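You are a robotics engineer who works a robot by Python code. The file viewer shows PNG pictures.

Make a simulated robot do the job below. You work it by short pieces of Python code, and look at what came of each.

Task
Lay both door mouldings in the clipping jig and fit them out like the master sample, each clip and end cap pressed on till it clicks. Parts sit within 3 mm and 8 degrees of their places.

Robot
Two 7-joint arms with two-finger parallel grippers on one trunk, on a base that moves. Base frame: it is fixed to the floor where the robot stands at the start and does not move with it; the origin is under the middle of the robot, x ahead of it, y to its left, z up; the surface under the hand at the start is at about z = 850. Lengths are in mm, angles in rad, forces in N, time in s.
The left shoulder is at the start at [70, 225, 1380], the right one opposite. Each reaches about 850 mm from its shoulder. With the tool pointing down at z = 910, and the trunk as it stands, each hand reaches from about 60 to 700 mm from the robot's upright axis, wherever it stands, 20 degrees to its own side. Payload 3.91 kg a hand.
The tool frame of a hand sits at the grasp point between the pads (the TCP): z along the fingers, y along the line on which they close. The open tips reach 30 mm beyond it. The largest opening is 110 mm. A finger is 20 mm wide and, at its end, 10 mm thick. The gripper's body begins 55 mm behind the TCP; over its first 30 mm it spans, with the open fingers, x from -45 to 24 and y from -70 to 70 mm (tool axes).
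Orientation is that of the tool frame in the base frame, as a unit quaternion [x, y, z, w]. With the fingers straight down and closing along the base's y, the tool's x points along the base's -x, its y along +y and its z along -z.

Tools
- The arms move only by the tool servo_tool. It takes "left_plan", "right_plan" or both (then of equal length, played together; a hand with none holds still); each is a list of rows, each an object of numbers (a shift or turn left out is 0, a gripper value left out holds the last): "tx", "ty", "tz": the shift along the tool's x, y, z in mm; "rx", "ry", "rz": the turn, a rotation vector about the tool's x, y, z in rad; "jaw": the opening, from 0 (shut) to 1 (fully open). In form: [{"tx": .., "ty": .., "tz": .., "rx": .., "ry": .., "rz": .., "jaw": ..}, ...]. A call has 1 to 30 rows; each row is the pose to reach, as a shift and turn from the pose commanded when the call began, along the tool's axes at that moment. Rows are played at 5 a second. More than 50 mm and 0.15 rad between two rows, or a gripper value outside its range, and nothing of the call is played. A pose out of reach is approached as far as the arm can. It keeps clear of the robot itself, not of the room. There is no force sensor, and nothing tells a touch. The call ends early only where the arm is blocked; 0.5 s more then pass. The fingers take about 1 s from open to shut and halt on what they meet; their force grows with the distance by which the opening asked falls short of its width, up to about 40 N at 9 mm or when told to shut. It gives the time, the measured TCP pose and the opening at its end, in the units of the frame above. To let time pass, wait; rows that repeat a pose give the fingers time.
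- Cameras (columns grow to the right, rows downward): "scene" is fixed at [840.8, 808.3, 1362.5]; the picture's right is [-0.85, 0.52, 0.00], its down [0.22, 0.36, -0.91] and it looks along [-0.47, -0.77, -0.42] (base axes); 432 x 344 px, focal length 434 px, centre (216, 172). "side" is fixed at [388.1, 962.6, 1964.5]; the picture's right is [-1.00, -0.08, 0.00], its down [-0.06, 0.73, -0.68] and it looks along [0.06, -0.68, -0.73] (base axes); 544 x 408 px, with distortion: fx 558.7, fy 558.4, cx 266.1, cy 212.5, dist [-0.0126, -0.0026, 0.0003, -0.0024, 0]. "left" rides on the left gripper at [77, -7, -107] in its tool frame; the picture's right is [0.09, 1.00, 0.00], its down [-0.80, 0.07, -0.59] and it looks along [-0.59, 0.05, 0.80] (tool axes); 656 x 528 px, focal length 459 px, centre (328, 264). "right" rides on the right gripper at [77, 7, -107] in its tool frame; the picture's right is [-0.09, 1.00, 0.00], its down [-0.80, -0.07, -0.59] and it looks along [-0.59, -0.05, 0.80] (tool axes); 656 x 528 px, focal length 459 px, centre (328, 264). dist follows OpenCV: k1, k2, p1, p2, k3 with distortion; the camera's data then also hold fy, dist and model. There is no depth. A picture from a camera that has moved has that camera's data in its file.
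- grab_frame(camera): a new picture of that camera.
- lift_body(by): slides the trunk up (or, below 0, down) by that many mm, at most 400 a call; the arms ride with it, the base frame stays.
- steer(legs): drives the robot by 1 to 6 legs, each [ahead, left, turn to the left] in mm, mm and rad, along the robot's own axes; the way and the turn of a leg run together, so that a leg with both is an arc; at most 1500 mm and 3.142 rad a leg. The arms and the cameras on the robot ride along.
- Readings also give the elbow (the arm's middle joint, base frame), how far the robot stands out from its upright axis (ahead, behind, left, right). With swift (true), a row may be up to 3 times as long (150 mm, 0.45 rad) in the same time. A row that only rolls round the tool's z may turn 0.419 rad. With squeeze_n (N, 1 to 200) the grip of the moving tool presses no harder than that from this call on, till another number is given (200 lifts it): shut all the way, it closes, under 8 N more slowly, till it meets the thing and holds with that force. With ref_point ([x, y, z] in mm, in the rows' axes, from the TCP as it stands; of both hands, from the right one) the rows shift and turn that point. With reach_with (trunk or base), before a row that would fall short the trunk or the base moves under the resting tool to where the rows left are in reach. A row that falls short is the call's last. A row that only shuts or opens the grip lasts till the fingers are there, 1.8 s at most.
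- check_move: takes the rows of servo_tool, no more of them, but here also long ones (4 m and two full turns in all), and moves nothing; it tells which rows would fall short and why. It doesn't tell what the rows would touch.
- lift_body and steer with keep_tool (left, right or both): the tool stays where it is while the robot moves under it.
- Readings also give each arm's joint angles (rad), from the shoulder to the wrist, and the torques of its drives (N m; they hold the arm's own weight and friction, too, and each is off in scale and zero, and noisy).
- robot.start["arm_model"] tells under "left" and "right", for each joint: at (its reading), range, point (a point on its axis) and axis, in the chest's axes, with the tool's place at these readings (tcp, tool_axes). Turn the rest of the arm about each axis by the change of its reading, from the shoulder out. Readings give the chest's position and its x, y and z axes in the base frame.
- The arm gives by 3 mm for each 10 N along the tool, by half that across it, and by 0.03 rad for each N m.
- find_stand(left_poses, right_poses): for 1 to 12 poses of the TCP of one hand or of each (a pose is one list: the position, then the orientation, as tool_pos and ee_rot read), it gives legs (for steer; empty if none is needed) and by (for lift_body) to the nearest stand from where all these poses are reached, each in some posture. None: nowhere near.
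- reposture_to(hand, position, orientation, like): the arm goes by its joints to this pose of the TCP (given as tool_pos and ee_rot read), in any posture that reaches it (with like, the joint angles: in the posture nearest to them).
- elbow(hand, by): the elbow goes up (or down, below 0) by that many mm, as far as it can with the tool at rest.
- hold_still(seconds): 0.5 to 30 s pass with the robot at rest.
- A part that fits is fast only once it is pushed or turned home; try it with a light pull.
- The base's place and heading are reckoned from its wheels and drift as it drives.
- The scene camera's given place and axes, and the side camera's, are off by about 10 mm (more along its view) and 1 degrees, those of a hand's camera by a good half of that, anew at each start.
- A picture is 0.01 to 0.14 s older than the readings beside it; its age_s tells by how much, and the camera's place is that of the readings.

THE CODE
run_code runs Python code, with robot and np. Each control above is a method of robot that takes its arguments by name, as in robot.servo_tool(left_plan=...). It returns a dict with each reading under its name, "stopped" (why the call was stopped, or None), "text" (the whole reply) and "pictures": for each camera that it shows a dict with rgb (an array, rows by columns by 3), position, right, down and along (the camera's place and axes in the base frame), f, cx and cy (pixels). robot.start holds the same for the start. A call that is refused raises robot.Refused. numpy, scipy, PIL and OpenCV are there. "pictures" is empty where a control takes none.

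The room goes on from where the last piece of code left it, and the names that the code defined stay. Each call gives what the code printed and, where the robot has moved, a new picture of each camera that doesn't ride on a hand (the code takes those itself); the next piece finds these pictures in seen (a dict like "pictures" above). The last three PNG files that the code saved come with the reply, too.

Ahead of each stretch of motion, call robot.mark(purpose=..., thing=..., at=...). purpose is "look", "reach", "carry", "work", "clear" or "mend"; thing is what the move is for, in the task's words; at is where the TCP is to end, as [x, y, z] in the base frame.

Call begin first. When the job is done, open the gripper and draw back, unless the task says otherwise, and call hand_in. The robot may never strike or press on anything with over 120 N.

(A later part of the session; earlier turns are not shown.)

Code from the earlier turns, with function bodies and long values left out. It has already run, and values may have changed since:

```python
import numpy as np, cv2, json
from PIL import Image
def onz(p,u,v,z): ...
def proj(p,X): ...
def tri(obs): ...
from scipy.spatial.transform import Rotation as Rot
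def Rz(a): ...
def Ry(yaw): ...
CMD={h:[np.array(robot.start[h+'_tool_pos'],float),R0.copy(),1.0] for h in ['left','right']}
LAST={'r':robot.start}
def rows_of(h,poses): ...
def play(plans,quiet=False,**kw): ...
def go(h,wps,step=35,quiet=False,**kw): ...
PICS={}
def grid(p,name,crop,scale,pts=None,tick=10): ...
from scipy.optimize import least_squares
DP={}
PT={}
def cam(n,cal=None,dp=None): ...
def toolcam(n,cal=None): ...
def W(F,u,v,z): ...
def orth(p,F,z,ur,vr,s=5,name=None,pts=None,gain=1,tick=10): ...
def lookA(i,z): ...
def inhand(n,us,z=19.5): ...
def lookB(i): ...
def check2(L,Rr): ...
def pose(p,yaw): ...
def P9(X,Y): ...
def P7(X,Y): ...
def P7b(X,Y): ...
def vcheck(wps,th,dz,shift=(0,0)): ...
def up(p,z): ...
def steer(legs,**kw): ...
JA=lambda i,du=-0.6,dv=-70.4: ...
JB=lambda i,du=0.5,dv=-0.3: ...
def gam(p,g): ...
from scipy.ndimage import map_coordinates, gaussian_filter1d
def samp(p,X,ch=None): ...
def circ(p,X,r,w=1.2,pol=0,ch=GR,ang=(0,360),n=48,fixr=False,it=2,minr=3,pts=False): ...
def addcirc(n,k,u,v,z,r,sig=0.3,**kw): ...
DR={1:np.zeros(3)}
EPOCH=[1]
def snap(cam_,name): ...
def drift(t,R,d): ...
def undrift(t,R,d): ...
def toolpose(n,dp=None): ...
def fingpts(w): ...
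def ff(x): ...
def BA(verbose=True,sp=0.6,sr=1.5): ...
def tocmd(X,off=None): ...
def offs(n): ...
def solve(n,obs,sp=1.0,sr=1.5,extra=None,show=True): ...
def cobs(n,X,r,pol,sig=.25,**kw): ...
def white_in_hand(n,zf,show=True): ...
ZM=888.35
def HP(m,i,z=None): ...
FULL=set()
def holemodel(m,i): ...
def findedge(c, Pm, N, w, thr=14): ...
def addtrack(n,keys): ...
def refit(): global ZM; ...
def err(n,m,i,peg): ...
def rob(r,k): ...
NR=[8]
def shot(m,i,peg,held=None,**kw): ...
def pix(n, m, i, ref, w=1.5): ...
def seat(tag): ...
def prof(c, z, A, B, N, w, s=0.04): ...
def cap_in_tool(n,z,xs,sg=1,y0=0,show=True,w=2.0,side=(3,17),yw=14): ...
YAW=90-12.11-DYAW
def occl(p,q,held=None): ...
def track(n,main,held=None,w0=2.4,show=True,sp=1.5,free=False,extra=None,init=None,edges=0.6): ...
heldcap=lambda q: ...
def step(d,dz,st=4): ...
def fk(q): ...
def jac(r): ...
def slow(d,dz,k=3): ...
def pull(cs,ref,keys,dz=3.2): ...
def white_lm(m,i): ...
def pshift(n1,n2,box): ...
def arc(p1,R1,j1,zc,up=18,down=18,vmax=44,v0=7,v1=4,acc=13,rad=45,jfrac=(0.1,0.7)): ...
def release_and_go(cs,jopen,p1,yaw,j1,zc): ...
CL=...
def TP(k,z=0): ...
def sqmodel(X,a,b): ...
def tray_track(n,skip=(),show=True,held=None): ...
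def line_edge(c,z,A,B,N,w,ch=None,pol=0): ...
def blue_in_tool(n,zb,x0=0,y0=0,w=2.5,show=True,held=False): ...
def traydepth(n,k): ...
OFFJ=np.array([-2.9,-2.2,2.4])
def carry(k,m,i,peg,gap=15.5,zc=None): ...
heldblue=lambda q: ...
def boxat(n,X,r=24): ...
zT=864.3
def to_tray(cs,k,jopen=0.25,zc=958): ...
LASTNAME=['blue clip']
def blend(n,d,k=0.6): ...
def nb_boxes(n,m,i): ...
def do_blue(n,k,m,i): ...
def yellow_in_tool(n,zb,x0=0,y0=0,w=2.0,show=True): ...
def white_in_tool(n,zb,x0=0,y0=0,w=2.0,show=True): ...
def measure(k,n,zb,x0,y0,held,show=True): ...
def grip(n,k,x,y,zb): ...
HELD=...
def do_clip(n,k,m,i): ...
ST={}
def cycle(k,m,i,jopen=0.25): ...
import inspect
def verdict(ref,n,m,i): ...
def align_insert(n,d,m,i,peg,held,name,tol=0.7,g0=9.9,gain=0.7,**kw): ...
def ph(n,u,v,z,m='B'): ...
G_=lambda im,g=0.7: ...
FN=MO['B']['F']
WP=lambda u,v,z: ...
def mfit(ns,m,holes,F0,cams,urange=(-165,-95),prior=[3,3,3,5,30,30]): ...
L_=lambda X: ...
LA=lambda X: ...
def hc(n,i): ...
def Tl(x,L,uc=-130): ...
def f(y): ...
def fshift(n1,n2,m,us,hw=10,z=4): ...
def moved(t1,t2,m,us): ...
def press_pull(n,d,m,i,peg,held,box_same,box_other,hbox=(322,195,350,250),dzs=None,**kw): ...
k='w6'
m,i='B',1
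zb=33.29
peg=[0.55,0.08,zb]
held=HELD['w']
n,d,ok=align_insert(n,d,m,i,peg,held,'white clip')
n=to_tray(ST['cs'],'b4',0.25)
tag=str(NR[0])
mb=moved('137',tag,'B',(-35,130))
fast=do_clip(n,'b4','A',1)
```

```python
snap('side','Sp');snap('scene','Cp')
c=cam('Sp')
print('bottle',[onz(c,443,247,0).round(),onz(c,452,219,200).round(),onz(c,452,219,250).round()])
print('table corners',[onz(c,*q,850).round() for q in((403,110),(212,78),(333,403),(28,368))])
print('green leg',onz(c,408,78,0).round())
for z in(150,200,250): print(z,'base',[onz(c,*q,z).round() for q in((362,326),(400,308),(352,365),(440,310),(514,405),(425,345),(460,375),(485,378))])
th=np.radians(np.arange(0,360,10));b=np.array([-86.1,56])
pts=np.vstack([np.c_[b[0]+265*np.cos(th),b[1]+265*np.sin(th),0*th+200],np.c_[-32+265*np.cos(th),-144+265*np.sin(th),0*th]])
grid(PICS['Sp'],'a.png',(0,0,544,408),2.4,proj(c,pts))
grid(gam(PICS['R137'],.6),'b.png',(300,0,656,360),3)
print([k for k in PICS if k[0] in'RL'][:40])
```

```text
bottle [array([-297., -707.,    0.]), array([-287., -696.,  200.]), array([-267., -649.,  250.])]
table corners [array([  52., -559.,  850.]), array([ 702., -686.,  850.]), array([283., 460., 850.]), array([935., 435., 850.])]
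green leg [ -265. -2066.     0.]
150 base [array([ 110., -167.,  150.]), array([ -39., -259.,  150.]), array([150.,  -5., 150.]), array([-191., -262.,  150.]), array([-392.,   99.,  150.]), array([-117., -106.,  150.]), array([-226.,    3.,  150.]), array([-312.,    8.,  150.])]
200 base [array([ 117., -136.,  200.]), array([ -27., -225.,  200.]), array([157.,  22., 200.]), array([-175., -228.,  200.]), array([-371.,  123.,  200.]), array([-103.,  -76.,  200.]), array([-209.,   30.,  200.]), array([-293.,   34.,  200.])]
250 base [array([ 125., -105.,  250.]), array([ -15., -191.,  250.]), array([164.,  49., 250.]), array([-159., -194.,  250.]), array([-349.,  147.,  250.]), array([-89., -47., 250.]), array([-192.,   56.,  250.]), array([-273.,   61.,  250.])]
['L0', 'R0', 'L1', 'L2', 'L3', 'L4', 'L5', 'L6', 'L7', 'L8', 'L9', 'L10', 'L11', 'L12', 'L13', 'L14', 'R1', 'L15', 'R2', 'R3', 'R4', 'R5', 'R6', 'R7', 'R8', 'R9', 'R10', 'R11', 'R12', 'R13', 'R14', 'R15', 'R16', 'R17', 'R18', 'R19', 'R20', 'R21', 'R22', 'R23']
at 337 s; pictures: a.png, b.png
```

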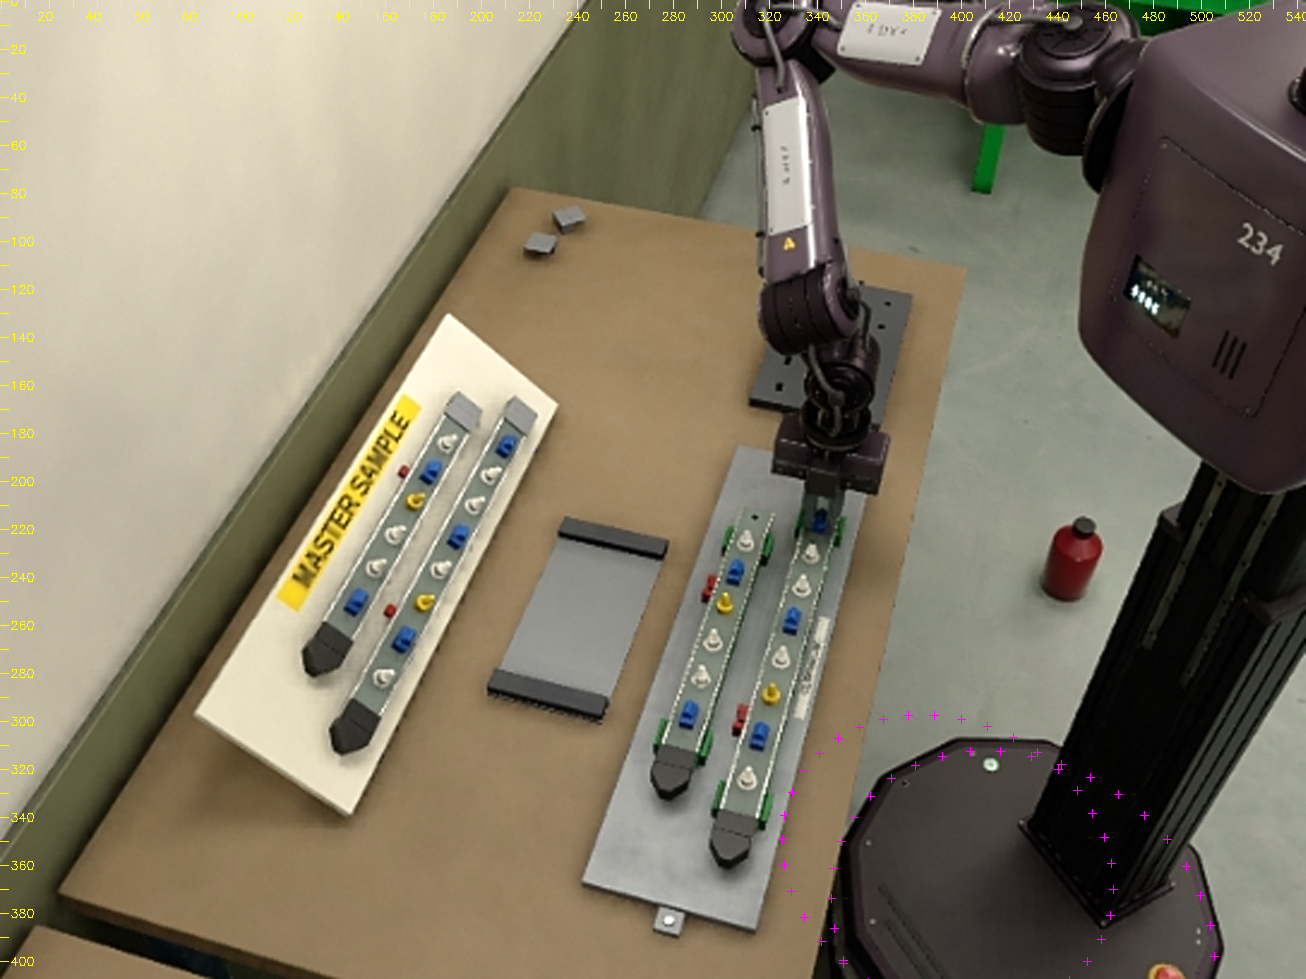

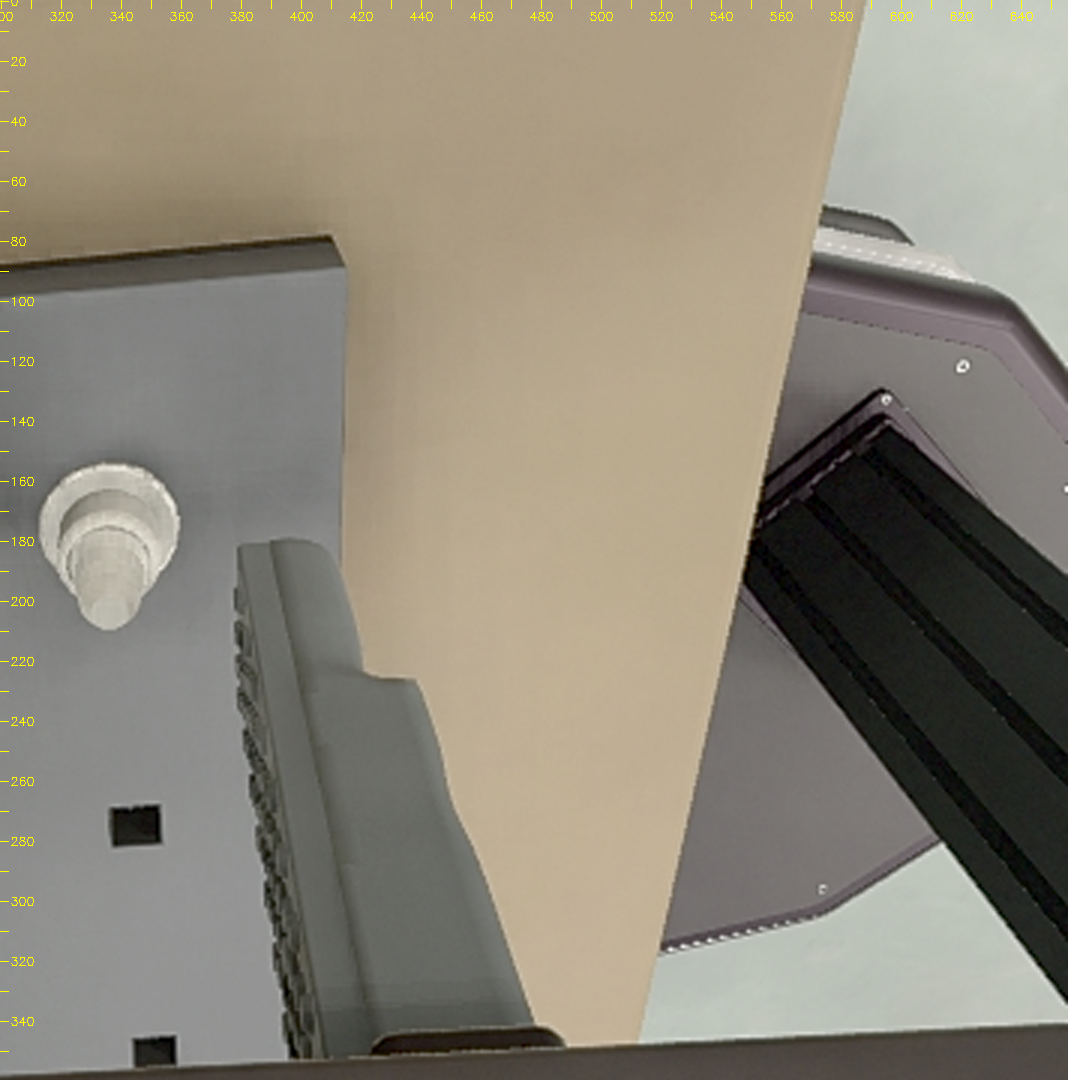

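```python
bn=np.array(LAST['r']['robot x, y, heading'])
def vcheck2(wps,b,dth=0,dz=0):
    ps=[(Rz(-dth)@(np.array(w[0],float)-[b[0],b[1],dz])+[bn[0],bn[1],0],Rz(-dth)@Ry(w[1]),CMD['right'][2]) for w in wps]
    t=robot.check_move(right_plan=rows_of('right',ps))['text']
    return 'OK' if t.startswith('every') else t[:260]
G1=np.array([638,-521,895.]);G2=np.array([596,-600,895.]);A0=HP('A',0,ZM+30);B0=HP('B',0,ZM+30);up=np.array([0,0,1.])
def tour(ex=0):
    e1=np.array([.9,-.43,0])*ex;e2=np.array([.82,-.57,0])*ex
    return [(G1+e1+70*up,78),(G1+e1-5*up,78),(G1+e1+70*up,78),(A0+45*up,YAW),(A0-12*up,YAW),(A0+50*up,YAW),((A0+G2)/2+60*up,143),(G2+e2+70*up,208),(G2+e2-5*up,208),(G2+e2+70*up,208),((A0+G2)/2+60*up,143),(B0+45*up,YAW),(B0-12*up,YAW),(B0+100*up,YAW)]
for b,dth,dz in(((-32,-144),0,0),((-32,-144),0,-60),((-45,-190),0,0),((-20,-170),0,0),((-20,-170),0,-40),((-20,-120),0,-80)):
    print(b,dth,dz,[vcheck2(tour(ex),b,dth,dz) for ex in(0,25)])
q=lambda yaw:Rot.from_matrix(Ry(yaw)).as_quat().tolist()
print(robot.find_stand(right_poses=[list(map(float,p))+q(y) for p,y in((G1+60*up,78),(G1,78),(G2+60*up,208),(G2,208),(A0,YAW),(A0+50*up,YAW),(B0,YAW))])['text'])
```

```text
(-32, -144) 0 0 ['OK', 'OK']
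(-32, -144) 0 -60 ['OK', 'OK']
(-45, -190) 0 0 ['OK', 'OK']
(-20, -170) 0 0 ['OK', 'OK']
(-20, -170) 0 -40 ['OK', 'OK']
(-20, -120) 0 -80 ['OK', 'OK']
legs: [[0.0, -300.0, 0.0]]
by: 0.0
at 337 s; pictures: scene, side
```

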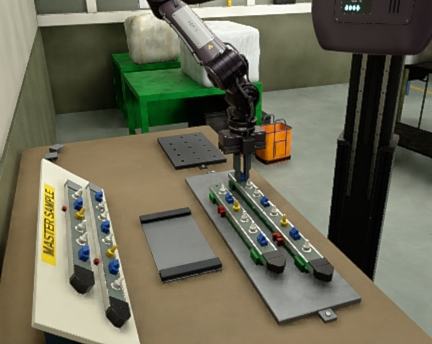

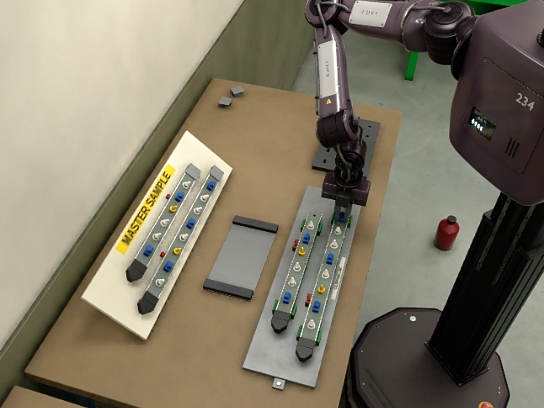

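```python
cs=ST['cs']
Xh=W(FN,-185,-36,ZM+30+50)
robot.mark(purpose='clear',thing='blue clip',at=Xh.tolist())
go('right',[(cs+[0,0,-1.5],None,None,3),(cs+[0,0,-1.5],None,0.25)],quiet=True)
g=tocmd(Xh,OFFJ)
r=go('right',[(cs+[0,0,8],None,None,50),(cs+[0,0,24],None,0.27,50),(cs*.6+g*.4+[0,0,20],None,0.35,50),(g*.9+cs*.1+[0,0,4],None,0.45,50),(g,None,0.47,50)],quiet=True)
NR[0]+=1;n='R%d'%NR[0];snap('right',n);print(n,r['stopped'],r['right_joint angles'],offs(n))
tag=str(NR[0]);seat(tag);print('B',moved('137',tag,'B',(-35,130)),'A',moved('137',tag,'A',(-35,130)))
track(n,'A',None,init=np.r_[0,0,0,0,0,-1.5],free=True)
grid(gam(PICS[n],.8),'a.png',(0,0,656,380),2.2,proj(cam(n),np.array([HP('A',0),HP('B',0),HP('A',1),HP('B',1)])))
```

```text
R152 None [1.229, 1.403, -1.873, 2.274, -1.091, -0.44, 1.552] (array([-2.75, -3.62,  2.55]), array([-2.42,  5.27, -1.53]))
A {0: [-0.9, 1.2, 0.3]}
B {0: [-0.7, 1.4, -0.1]}
B (array([-0.01,  0.03,  0.03]), array([-0.04,  0.02])) A (array([-0.06, -0.17,  0.01]), array([-0.07, -0.17]))
R152 dp [-1.15  1.12 -0.06 -0.    0.02 -2.84] sh [0. 0.] sd [0.12 0.24 0.61] | A0 n32 0.00 0.01 | A+ m-0.05 s0.29 | A- m-0.18 s0.15
at 341 s; pictures: scene, side, a.png
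```

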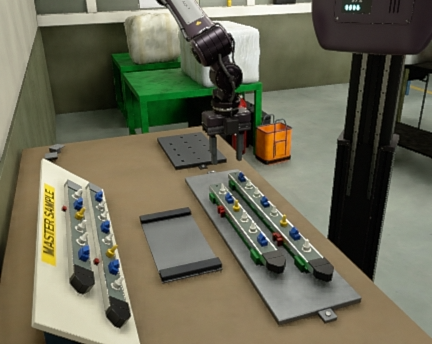

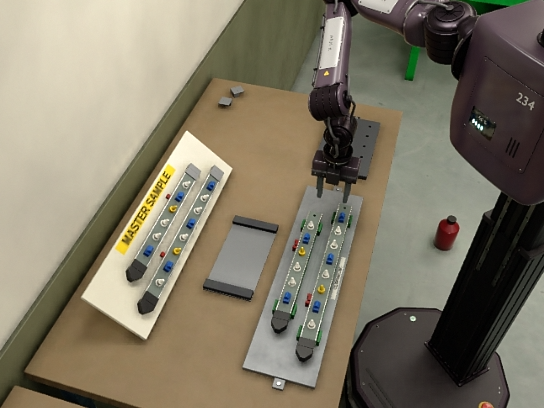

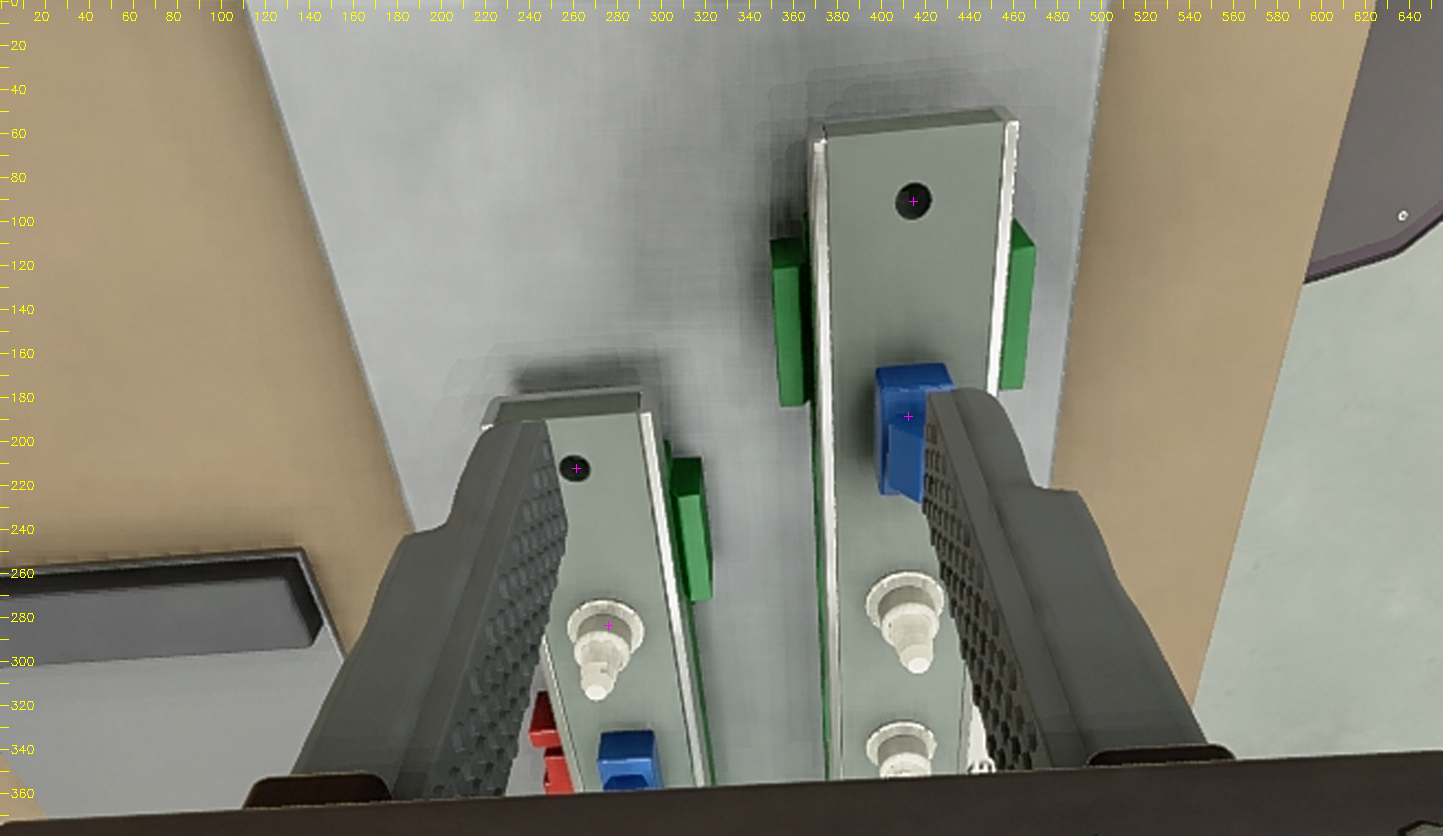

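```python
dxy=np.array([-30,-165])-bn[:2];ah=dxy@[np.cos(bn[2]),np.sin(bn[2])];lf=dxy@[-np.sin(bn[2]),np.cos(bn[2])];print(ah,lf)
robot.mark(purpose='reach',thing='grey end cap',at=[638.,-521.,895.])
r=steer([[float(ah),float(lf),0.0]])
EPOCH[0]=2;DR[2]=DR[1].copy()
NR[0]+=1;n='R%d'%NR[0];snap('right',n);print(n,offs(n))
grid(gam(PICS[n],.8),'a.png',(0,0,656,380),2.0,proj(cam(n),np.array([TP(x) for x in CL]+[PT['bt']])))
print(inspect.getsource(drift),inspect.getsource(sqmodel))
```

```text
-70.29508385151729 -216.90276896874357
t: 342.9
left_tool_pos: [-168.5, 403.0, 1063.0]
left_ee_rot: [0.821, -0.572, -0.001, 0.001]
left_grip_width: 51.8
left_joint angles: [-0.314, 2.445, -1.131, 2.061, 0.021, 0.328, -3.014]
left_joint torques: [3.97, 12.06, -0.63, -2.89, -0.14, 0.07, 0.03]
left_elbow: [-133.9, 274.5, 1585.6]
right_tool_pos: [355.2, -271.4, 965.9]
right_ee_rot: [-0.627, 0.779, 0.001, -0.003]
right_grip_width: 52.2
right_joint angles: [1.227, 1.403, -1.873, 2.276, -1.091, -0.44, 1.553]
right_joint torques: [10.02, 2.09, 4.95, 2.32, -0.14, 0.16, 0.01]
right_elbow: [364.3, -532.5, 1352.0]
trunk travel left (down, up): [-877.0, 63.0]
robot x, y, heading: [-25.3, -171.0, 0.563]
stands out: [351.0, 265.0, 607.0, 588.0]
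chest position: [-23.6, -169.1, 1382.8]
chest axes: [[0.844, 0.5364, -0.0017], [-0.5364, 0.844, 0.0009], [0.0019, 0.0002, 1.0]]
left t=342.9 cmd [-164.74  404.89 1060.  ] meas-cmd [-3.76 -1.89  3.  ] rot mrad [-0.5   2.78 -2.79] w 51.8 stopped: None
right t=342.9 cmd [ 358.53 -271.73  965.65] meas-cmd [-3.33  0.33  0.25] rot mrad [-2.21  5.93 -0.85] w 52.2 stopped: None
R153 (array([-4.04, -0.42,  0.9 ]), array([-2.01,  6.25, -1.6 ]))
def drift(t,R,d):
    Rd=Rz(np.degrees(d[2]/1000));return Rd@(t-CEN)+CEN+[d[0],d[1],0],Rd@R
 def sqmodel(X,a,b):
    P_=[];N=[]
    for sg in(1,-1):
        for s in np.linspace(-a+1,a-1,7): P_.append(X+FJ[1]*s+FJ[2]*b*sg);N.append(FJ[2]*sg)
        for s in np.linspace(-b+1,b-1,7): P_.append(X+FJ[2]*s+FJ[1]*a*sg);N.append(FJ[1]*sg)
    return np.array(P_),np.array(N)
at 343 s; pictures: scene, side, a.png
```

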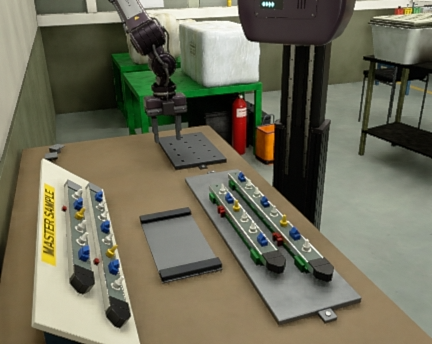

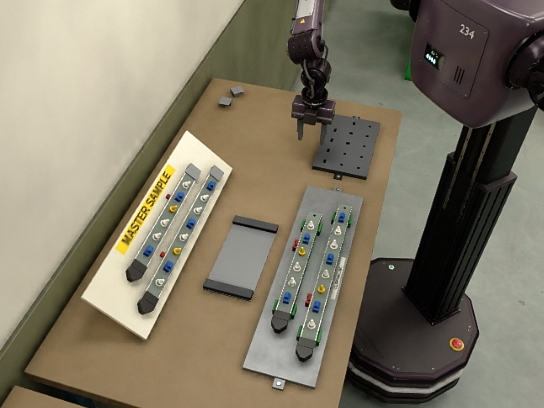

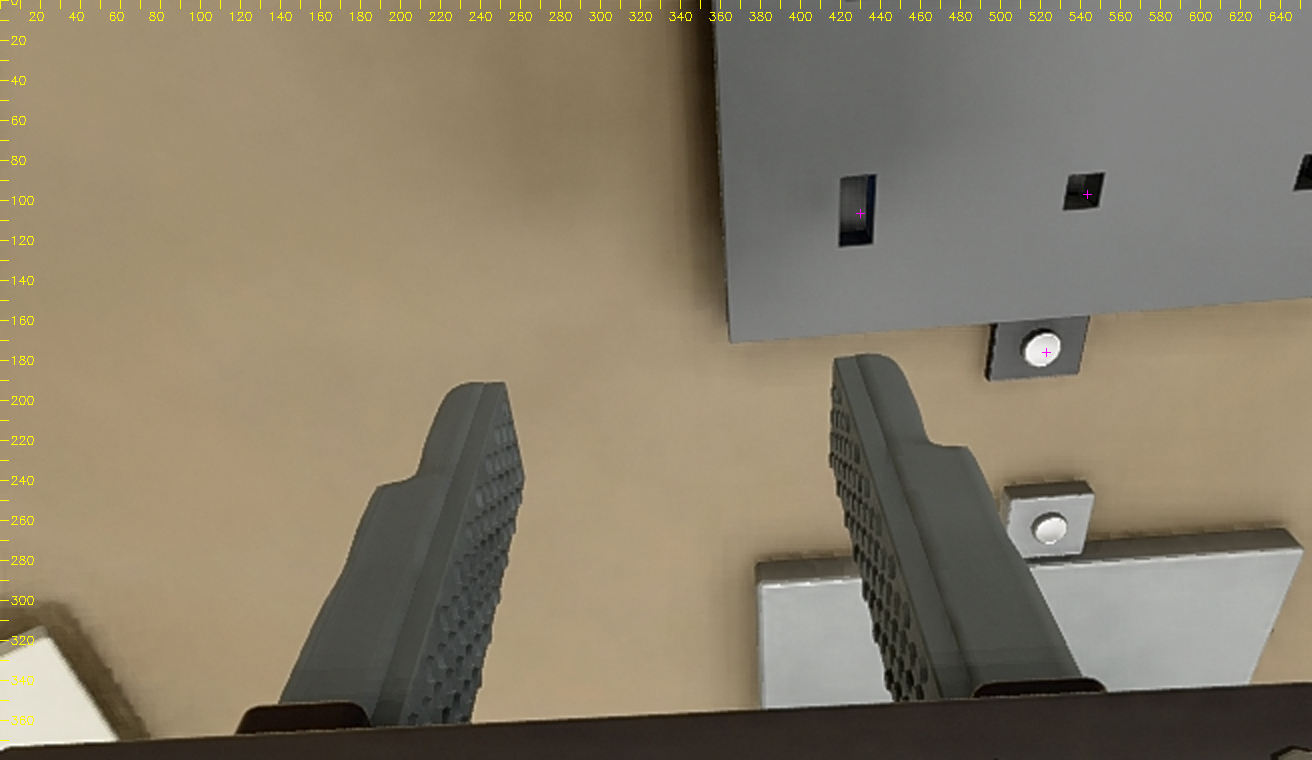

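```python
tray_track('R153');d=DP['R153'].copy();DR[2]=DR[1]+[d[0],d[1],0];tray_track('R153');print(DR)
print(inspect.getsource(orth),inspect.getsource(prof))
snap('side','Sq');snap('scene','Cq')
ims=[]
for n,hw,sc in(('R1',70,4),('Sq',20,14),('Cq',20,14)):
    q=proj(cam(n),np.array([620,-563,866.])).astype(int);print(n,q)
    ims.append(grid(gam(PICS[n],.8),None,(max(q[0]-hw,0),max(q[1]-hw,0),max(q[0]-hw,0)+2*hw,max(q[1]-hw,0)+2*hw),sc,proj(cam(n),np.array([[596.6,-579.6,866],[613.3,-610.2,866],[617.7,-528.8,866]]))))
Image.fromarray(np.hstack(ims)).save('a.png')
```

```text
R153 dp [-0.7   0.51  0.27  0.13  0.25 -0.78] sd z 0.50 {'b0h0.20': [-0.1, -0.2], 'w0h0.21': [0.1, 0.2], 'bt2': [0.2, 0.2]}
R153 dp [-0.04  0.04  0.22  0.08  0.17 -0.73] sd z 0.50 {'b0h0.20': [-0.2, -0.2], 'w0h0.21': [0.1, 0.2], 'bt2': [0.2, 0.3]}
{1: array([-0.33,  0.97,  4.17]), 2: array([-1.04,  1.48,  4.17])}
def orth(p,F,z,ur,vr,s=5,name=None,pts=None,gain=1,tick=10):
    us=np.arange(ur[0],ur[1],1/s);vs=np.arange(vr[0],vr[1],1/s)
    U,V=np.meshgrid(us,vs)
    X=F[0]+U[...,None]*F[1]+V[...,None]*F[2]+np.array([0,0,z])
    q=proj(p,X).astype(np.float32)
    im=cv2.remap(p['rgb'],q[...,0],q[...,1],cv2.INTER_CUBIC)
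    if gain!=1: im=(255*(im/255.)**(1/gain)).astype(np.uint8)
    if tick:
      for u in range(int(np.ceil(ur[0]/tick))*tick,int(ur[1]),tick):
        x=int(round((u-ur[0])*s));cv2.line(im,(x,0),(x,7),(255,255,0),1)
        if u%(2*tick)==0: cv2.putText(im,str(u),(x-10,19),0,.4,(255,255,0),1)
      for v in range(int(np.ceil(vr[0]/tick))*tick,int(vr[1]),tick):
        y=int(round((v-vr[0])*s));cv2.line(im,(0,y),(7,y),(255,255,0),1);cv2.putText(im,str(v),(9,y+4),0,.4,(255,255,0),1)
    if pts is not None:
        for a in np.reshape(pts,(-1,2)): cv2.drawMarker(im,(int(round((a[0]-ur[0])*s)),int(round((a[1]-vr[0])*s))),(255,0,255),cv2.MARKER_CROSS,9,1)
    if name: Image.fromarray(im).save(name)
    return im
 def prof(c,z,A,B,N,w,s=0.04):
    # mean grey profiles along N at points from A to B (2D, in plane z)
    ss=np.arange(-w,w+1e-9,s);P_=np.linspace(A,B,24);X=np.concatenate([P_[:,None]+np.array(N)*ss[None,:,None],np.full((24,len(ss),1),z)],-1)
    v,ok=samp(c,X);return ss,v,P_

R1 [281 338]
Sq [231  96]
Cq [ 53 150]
at 343 s; pictures: a.png
```

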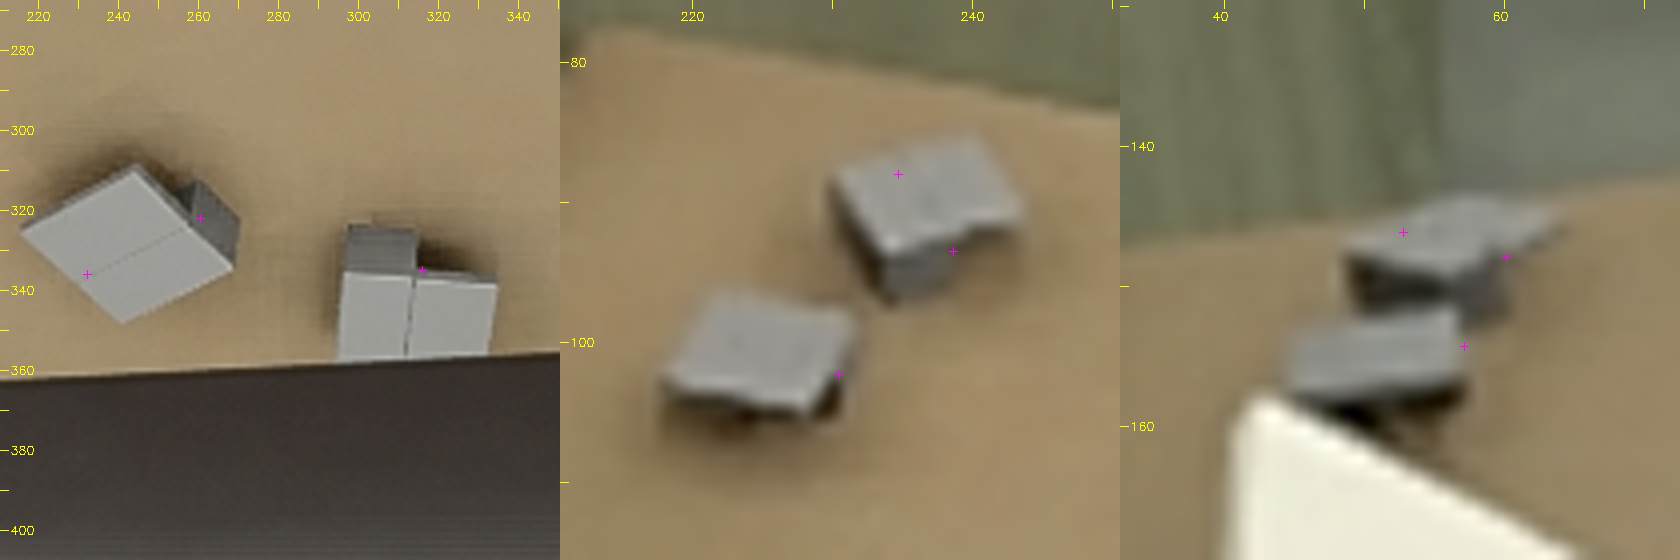

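```python
zc=867.6
for n,pts in(('R1',[(215.5,325),(244,310),(269,334.5),(241,348.5),(228.5,337.5),(257.5,323.5),(296,335.5),(313.7,337),(335,338.7),(312.3,356)]),('Sq',[(230,88.3),(240.3,85),(243.7,91),(234.3,93.3),(221.5,96.5),(232,98),(228.5,104.5),(218,102.7)])):
    print(n,np.array([onz(cam(n),*q,zc)[:2] for q in pts]).round(1).tolist())
for a,b in(((215.5,325),(240.3,85)),((244,310),(243.7,91)),((269,334.5),(234.3,93.3)),((241,348.5),(230,88.3)),((296,335.5),(232,98)),((335,338.7),(228.5,104.5))):
    print(tri([(cam('R1'),*a),(cam('Sq'),*b)]))
# the master's grey caps in the best picture
best=[]
Xm=onz(cam('Sq'),204,171,900)
for n in PICS:
    try:
        c=cam(n);dd=(Xm-c['position'])@c['along'];q=proj(c,Xm)
        if dd>50 and 10<q[0]<PICS[n]['rgb'].shape[1]-10 and 10<q[1]<340: best.append((round(dd/c['f'],2),n,q.round()))
    except Exception as e: pass
best.sort(key=lambda x:x[0]);print(Xm,best[:6])
Image.fromarray(np.hstack([grid(PICS[n],None,(int(np.clip(q[0]-90,0,470)),int(np.clip(q[1]-90,0,200)),int(np.clip(q[0]-90,0,470))+180,int(np.clip(q[1]-90,0,200))+180),4) for _,n,q in best[:2]])).save('a.png')
```

```text
R1 [[595.8, -622.5], [578.8, -591.8], [612.0, -573.8], [629.3, -604.7], [613.2, -613.8], [596.7, -582.3], [615.3, -548.0], [618.5, -531.2], [622.3, -510.8], [645.2, -535.3]]
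Sq [[628.4, -604.4], [596.1, -626.6], [581.0, -593.0], [610.7, -577.1], [650.6, -555.5], [615.1, -550.2], [622.1, -513.7], [657.3, -520.4]]
(array([ 595.09, -622.35,  869.58]), [array([-0.4,  0.9]), array([0.2, 0.2])])
(array([ 580.42, -592.52,  867.06]), [array([-0.4,  0.9]), array([0.2, 0.2])])
(array([ 609.97, -573.31,  870.03]), [array([-0.1,  0.3]), array([0. , 0.1])])
(array([ 628.56, -604.31,  867.96]), [array([ 0.1, -0.3]), array([-0. , -0.1])])
(array([ 614.53, -547.98,  868.82]), [array([-0.1,  0.4]), array([0.1, 0.1])])
(array([ 621.35, -510.92,  869.18]), [array([-0.2,  0.5]), array([0.1, 0.1])])
[ 644.07 -158.15  900.  ] [(np.float64(0.76), 'R2', array([242., 263.])), (np.float64(1.22), 'L0', array([219., 338.])), (np.float64(2.41), 'C0', array([ 79., 192.])), (np.float64(2.41), 'C4', array([ 79., 192.])), (np.float64(2.41), 'C5', array([ 79., 192.])), (np.float64(2.41), 'C6', array([ 79., 192.]))]
at 343 s; pictures: a.png
```

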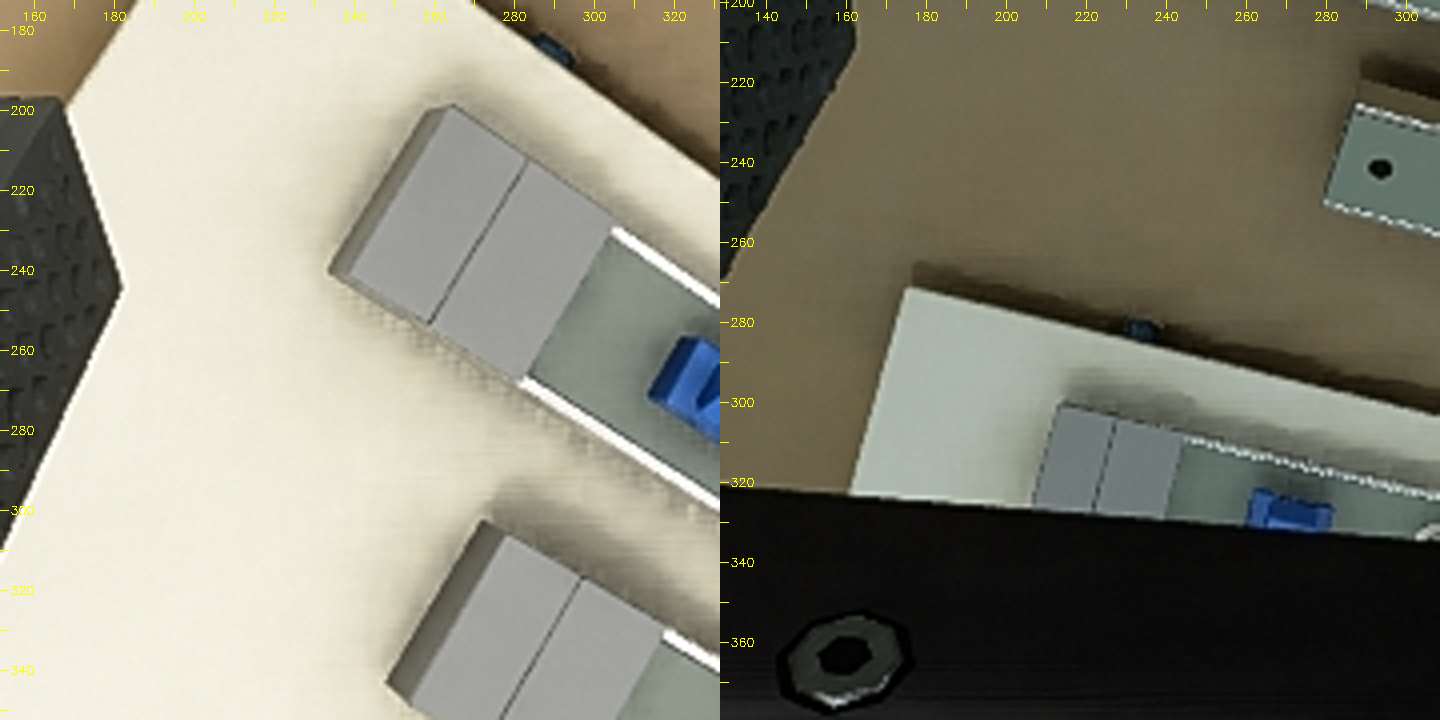

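```python
G1=np.array([638.1,-524.2,895.4]);Y1=79.5;LASTNAME[0]='grey end cap'
robot.mark(purpose='reach',thing='grey end cap',at=G1.tolist())
b=arc(tocmd(G1+[0,0,28],np.array([-3,-1.5,1.5])),Y1,0.47,CMD['right'][0][2],up=0,down=8,v0=14);r=play({'right':b},quiet=True)
NR[0]+=1;n='R%d'%NR[0];snap('right',n);print(n,r['stopped'],r['t'],r['right_joint angles'],offs(n),toolpose(n)[0])
grid(gam(PICS[n],.9),'a.png',(100,0,656,380),2.2,proj(cam(n),np.array([[618.5,-531.2,868],[653.9,-537.7,868],[622.3,-510.8,868]])))
```

```text
R154 None 347.0 [1.19, 1.274, -1.874, 0.892, -0.965, 0.307, 0.485] (array([-3.97,  0.56,  1.35]), array([-4.73,  7.61, -3.53])) [ 637.12 -522.14  923.25]
at 347 s; pictures: scene, side, a.png
```

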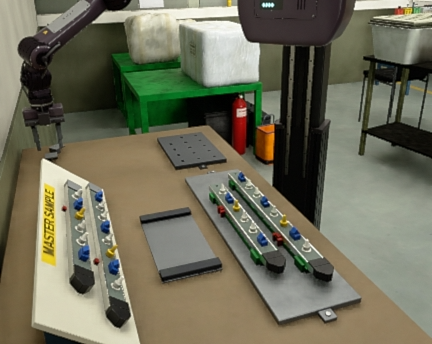

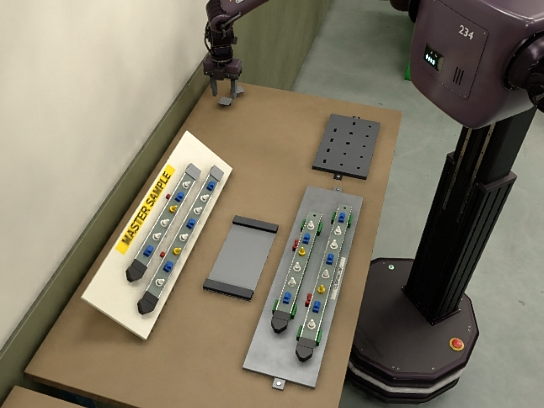

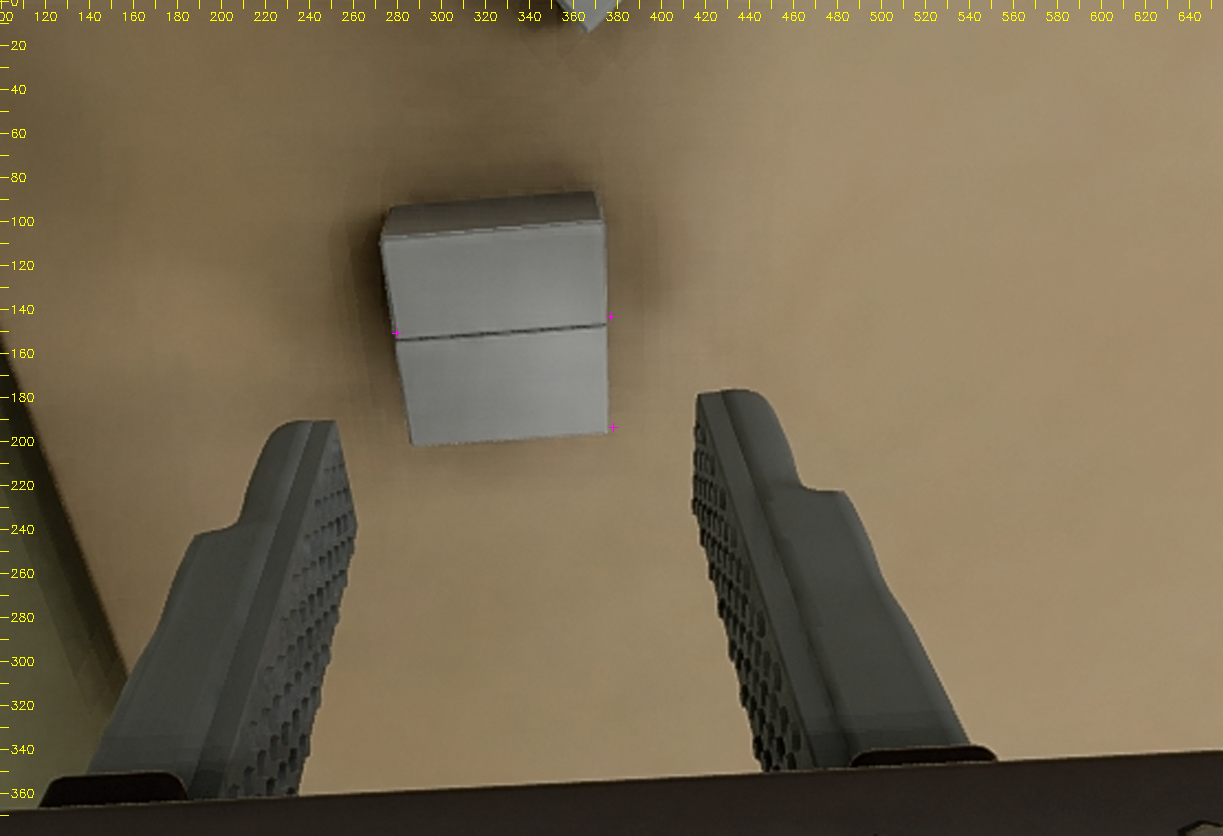

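```python
def edge_at(c,Pm,N,w,mode):
    s=np.arange(-w,w+1e-9,0.04);v,ok=samp(c,Pm[:,None]+N[:,None]*s[None,:,None])
    if mode=='dark': g=-gaussian_filter1d(v.mean(2),4,axis=1,mode='nearest')
    else: g=np.linalg.norm(gaussian_filter1d(v,3,axis=1,order=1,mode='nearest'),axis=2)
    k=g.argmax(1);out=s[k].astype(float);out[(k==0)|(k==len(s)-1)|~ok.all(1)]=np.nan;return out
def greyfit(n,x0,y0,z0,yaw0=0,w0=2.5,fixz=False,parts=('side','seam','nose','end'),sides=(-18,15),show=True):
    """grey cap in the tool frame: seam x, y, top z, yaw (mrad); nose toward +x"""
    c=toolcam(n);x=np.array([x0,y0,z0,yaw0,17.,20.5])
    def T(x,L):
        a=x[3]/1000;R=np.array([[np.cos(a),-np.sin(a),0],[np.sin(a),np.cos(a),0],[0,0,1]]);return np.array(L,float)@R.T+x[:3]
    def model(x):
        it=[]
        if 'side' in parts:
            for sg in(1,-1):
                xs=np.linspace(*sides,22);it.append(('s%d'%sg,np.c_[xs,0*xs+18*sg,0*xs],[0,sg,0],'g'))
        ys=np.linspace(-14,14,22)
        if 'seam' in parts: it.append(('seam',np.c_[0*ys,ys,0*ys],[1,0,0],'dark'))
        if 'nose' in parts: it.append(('nose',np.c_[0*ys+x[4],ys,0*ys],[1,0,0],'g'))
        if 'end' in parts: it.append(('end',np.c_[0*ys-x[5],ys,0*ys],[-1,0,0],'g'))
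        return it
    for w in(w0,1.0,.6):
        obs=[]
        for nm,L,Nl,mode in model(x):
            Pm=T(x,L);N=T(x,L+Nl)-Pm;s=edge_at(c,Pm,N,w,mode);g=np.isfinite(s);obs.append((g,proj(c,(Pm+N*np.nan_to_num(s)[:,None]))))
        def res(x):
            out=[]
            for (nm,L,Nl,mode),(g,q) in zip(model(x),obs):
                d=c['along']+((q[:,:1]-c['cx'])/c['f'])*c['right']+((q[:,1:]-c['cy'])/c['f'])*c['down']
                E=c['position']+d*((x[2]-c['position'][2])/d[:,2])[:,None];Pm=T(x,L);N=T(x,L+Nl)-Pm
                out.append(((E-Pm)*N).sum(1)[g])
            return out
        x=least_squares(lambda x:np.r_[(x[2]-z0)/(.01 if fixz else 10),(x[4]-17)/2,(x[5]-20.5)/2,(x[1]-y0)/10,rob(np.concatenate(res(x))/.1,2)],x).x
    if show: print(n,'seam x %.2f y %.2f z %.2f yaw %.1f nose %.2f plate %.2f'%tuple(x),[(m[0],len(r),round(float(np.median(np.abs(r))),2)) for m,r in zip(model(x),res(x))])
    return x
x=greyfit('R154',11.5,-1.5,55.3)
t,R=toolpose('R154');print('top z',(t+R@x[:3]),R[:,2])
c=toolcam('R154');print([onz(c,*q,x[2]+h).round(2) for h in(16,17,18) for q in((277,93.5),(370,86.5))])
```

```text
R154 seam x 9.80 y -2.34 z 57.18 yaw 0.1 nose 17.80 plate 20.53 [('s1', 22, 0.11), ('s-1', 22, 0.19), ('seam', 22, 0.04), ('nose', 22, 0.07), ('end', 22, 0.14)]
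top z [ 637.21 -532.47  866.12] [-0.01 -0.   -1.  ]
[array([ 27.59, -20.25,  73.18]), array([27.34, 15.2 , 73.18]), array([ 27.3 , -20.4 ,  74.18]), array([27.05, 15.26, 74.18]), array([ 27.02, -20.54,  75.18]), array([26.77, 15.31, 75.18])]
at 347 s; pictures: none, as the robot has not moved
```

```python
Ft=(np.zeros(3),np.array([0,1.,0]),np.array([-1.,0,0]))
orth(toolcam('R154'),Ft,57.18,(-28,24),(-36,18),16,'a.png',pts=[(-2.34+a,-9.8+b) for a in(18,-18) for b in(-17.8,0,20.53)],gain=1.3)
c=toolcam('R154')
for z in(55.2,57.18):
  for sg in(1,-1):
    xs=np.linspace(-9,26,12);Pm=np.c_[xs,0*xs-2.2+18*sg,0*xs+z];print(z,sg,edge_at(c,Pm,np.tile([0,sg,0.],(12,1)),1.5,'g').round(2))
print(zT,onz(cam('R154'),277,93.5,850),onz(cam('R154'),272.5,107.5,866.1))
```

```text
55.2 1 [-0.5  -0.46 -0.38 -0.34 -0.3  -0.3  -0.26 -0.14 -0.02  0.02  0.06 -0.22]
55.2 -1 [-0.26 -0.42 -0.26 -0.22 -0.3   0.14 -0.06 -0.58  0.1   0.22  0.14  0.02]
57.18 1 [-0.38 -0.3  -0.26 -0.22 -0.18 -0.14 -0.78  0.02  0.14  0.1  -0.38  0.02]
57.18 -1 [ 0.06  0.02  0.02  0.14  0.22  0.5  -0.14  0.42 -0.14 -0.1   0.38  0.22]
864.3 [ 651.49 -553.27  850.  ] [ 651.62 -553.08  866.1 ]
at 347 s; pictures: a.png
```

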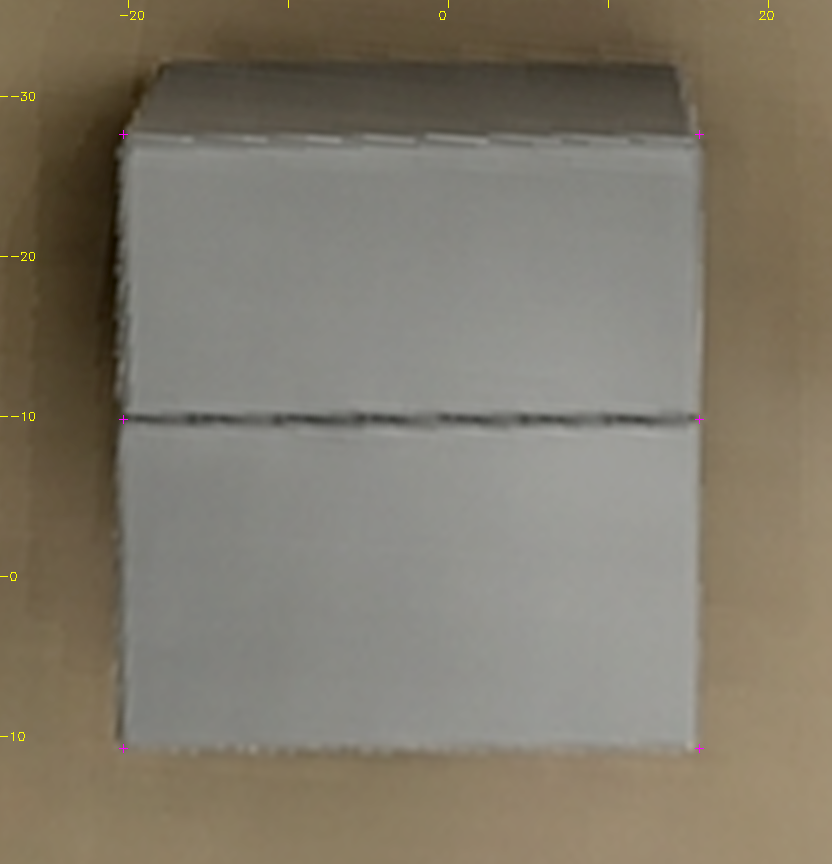

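```python
for n in PICS:
    if n[0]=='R' and n[1:].isdigit() and int(n[1:])<50:
        p=PICS[n]
        if p['w']>30: print(n,p['w'],toolpose(n,np.zeros(6))[0].round(1),DP.get(n,np.zeros(6))[:3])
print({k:v.round(1) for k,v in PT.items() if abs(v[2]-850)<6})
```

```text
R0 110.3 [ 378.7 -493.4 1074. ] [0. 0. 0.]
R1 110.3 [ 378.2 -492.2 1075.3] [-0.24 -0.36 -0.26]
R2 110.3 [ 496.6 -157.2 1074.4] [0.09 0.31 0.02]
R3 31.1 [ 252.4 -223.5 1036.1] [-0.65  0.85  0.45]
R4 31.1 [ 258.9 -260.1  932.1] [ 0.96 -0.24 -0.27]
R15 69.1 [ 450.5 -272.5  924. ] [-0.22  0.06 -0.17]
R16 51.2 [ 404.  -305.3  906.6] [-0.38 -0.81  0.23]
R17 46.9 [ 459.1 -298.6  902.7] [0. 0. 0.]
R18 34.7 [ 457.6 -300.1  894.9] [0. 0. 0.]
R19 34.7 [401.8 283.  936.7] [ 0.07  1.45 -0.51]
R20 34.7 [402.4 280.7 933. ] [ 0.9   0.53 -0.13]
R21 34.7 [402.4 280.7 933. ] [ 0.92  0.52 -0.12]
R22 34.7 [402.6 283.8 932.8] [ 0.37 -0.35  0.19]
R23 34.6 [402.  282.4 931.6] [0.5  1.2  0.33]
R24 34.6 [402.3 284.4 929.1] [0.88 0.37 0.96]
R25 34.6 [402.5 283.4 925.5] [0.71 0.3  0.97]
R26 34.6 [403.2 282.9 919.6] [0.03 1.85 0.1 ]
R27 34.6 [403.6 283.  918.8] [-0.54  1.35 -0.22]
R28 34.6 [403. 284. 920.] [0. 0. 0.]
R29 47.7 [402.7 275.4 959.1] [-0.3   0.18  0.4 ]
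R30 51.7 [ 424.  -539.   905.2] [0. 0. 0.]
R31 34.9 [ 423.2 -533.5  893.8] [0. 0. 0.]
R32 34.9 [343.3 346.1 937.5] [0.61 2.1  0.11]
R33 34.9 [346.5 346.8 932.4] [-1.03  0.31 -0.22]
R34 34.9 [345.4 346.  926.5] [0.44 1.34 0.64]
R35 34.9 [345.5 346.1 919.9] [-0.32  0.95  0.22]
R36 34.9 [344.9 346.2 918.4] [0.14 0.6  0.27]
R37 34.9 [344.7 347.5 921.2] [0. 0. 0.]
{}
at 347 s; pictures: none, as the robot has not moved
```

```python
t,R=toolpose('R154');dd=R@np.array([x[0]-10.6,x[1],x[2]-27.5]);print(dd)
c=CMD['right'][0].copy();g=c+np.array([dd[0],dd[1],-21.5])
r=go('right',[(c*.45+g*.55,None,0.44,50),(c*.12+g*.88,None,0.43,50),(g,None,0.43,50)],quiet=True)
NR[0]+=1;n='R%d'%NR[0];snap('right',n);print(n,r['stopped'],offs(n),toolpose(n)[0],PICS[n]['w'])
x=greyfit(n,10.6,0,35);t,R=toolpose(n);print('top z',(t+R@x[:3]))
orth(toolcam(n),Ft,x[2],(-28,28),(-36,18),16,'a.png',pts=[(x[1]+a,-x[0]+b) for a in(18,-18) for b in(-x[4],0,x[5])],gain=1.3)
```

```text
[  2.22   0.22 -29.7 ]
R155 None (array([-4.87, -0.03, -0.07]), array([-4.11, 11.43, -4.15])) [ 638.44 -522.51  900.33] 47.0
R155 seam x 10.40 y -0.56 z 34.53 yaw 2.1 nose 17.66 plate 20.48 [('s1', 22, 0.07), ('s-1', 22, 0.15), ('seam', 22, 0.04), ('nose', 22, 0.06), ('end', 22, 0.12)]
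top z [ 636.71 -532.98  865.87]
at 348 s; pictures: scene, side, a.png
```

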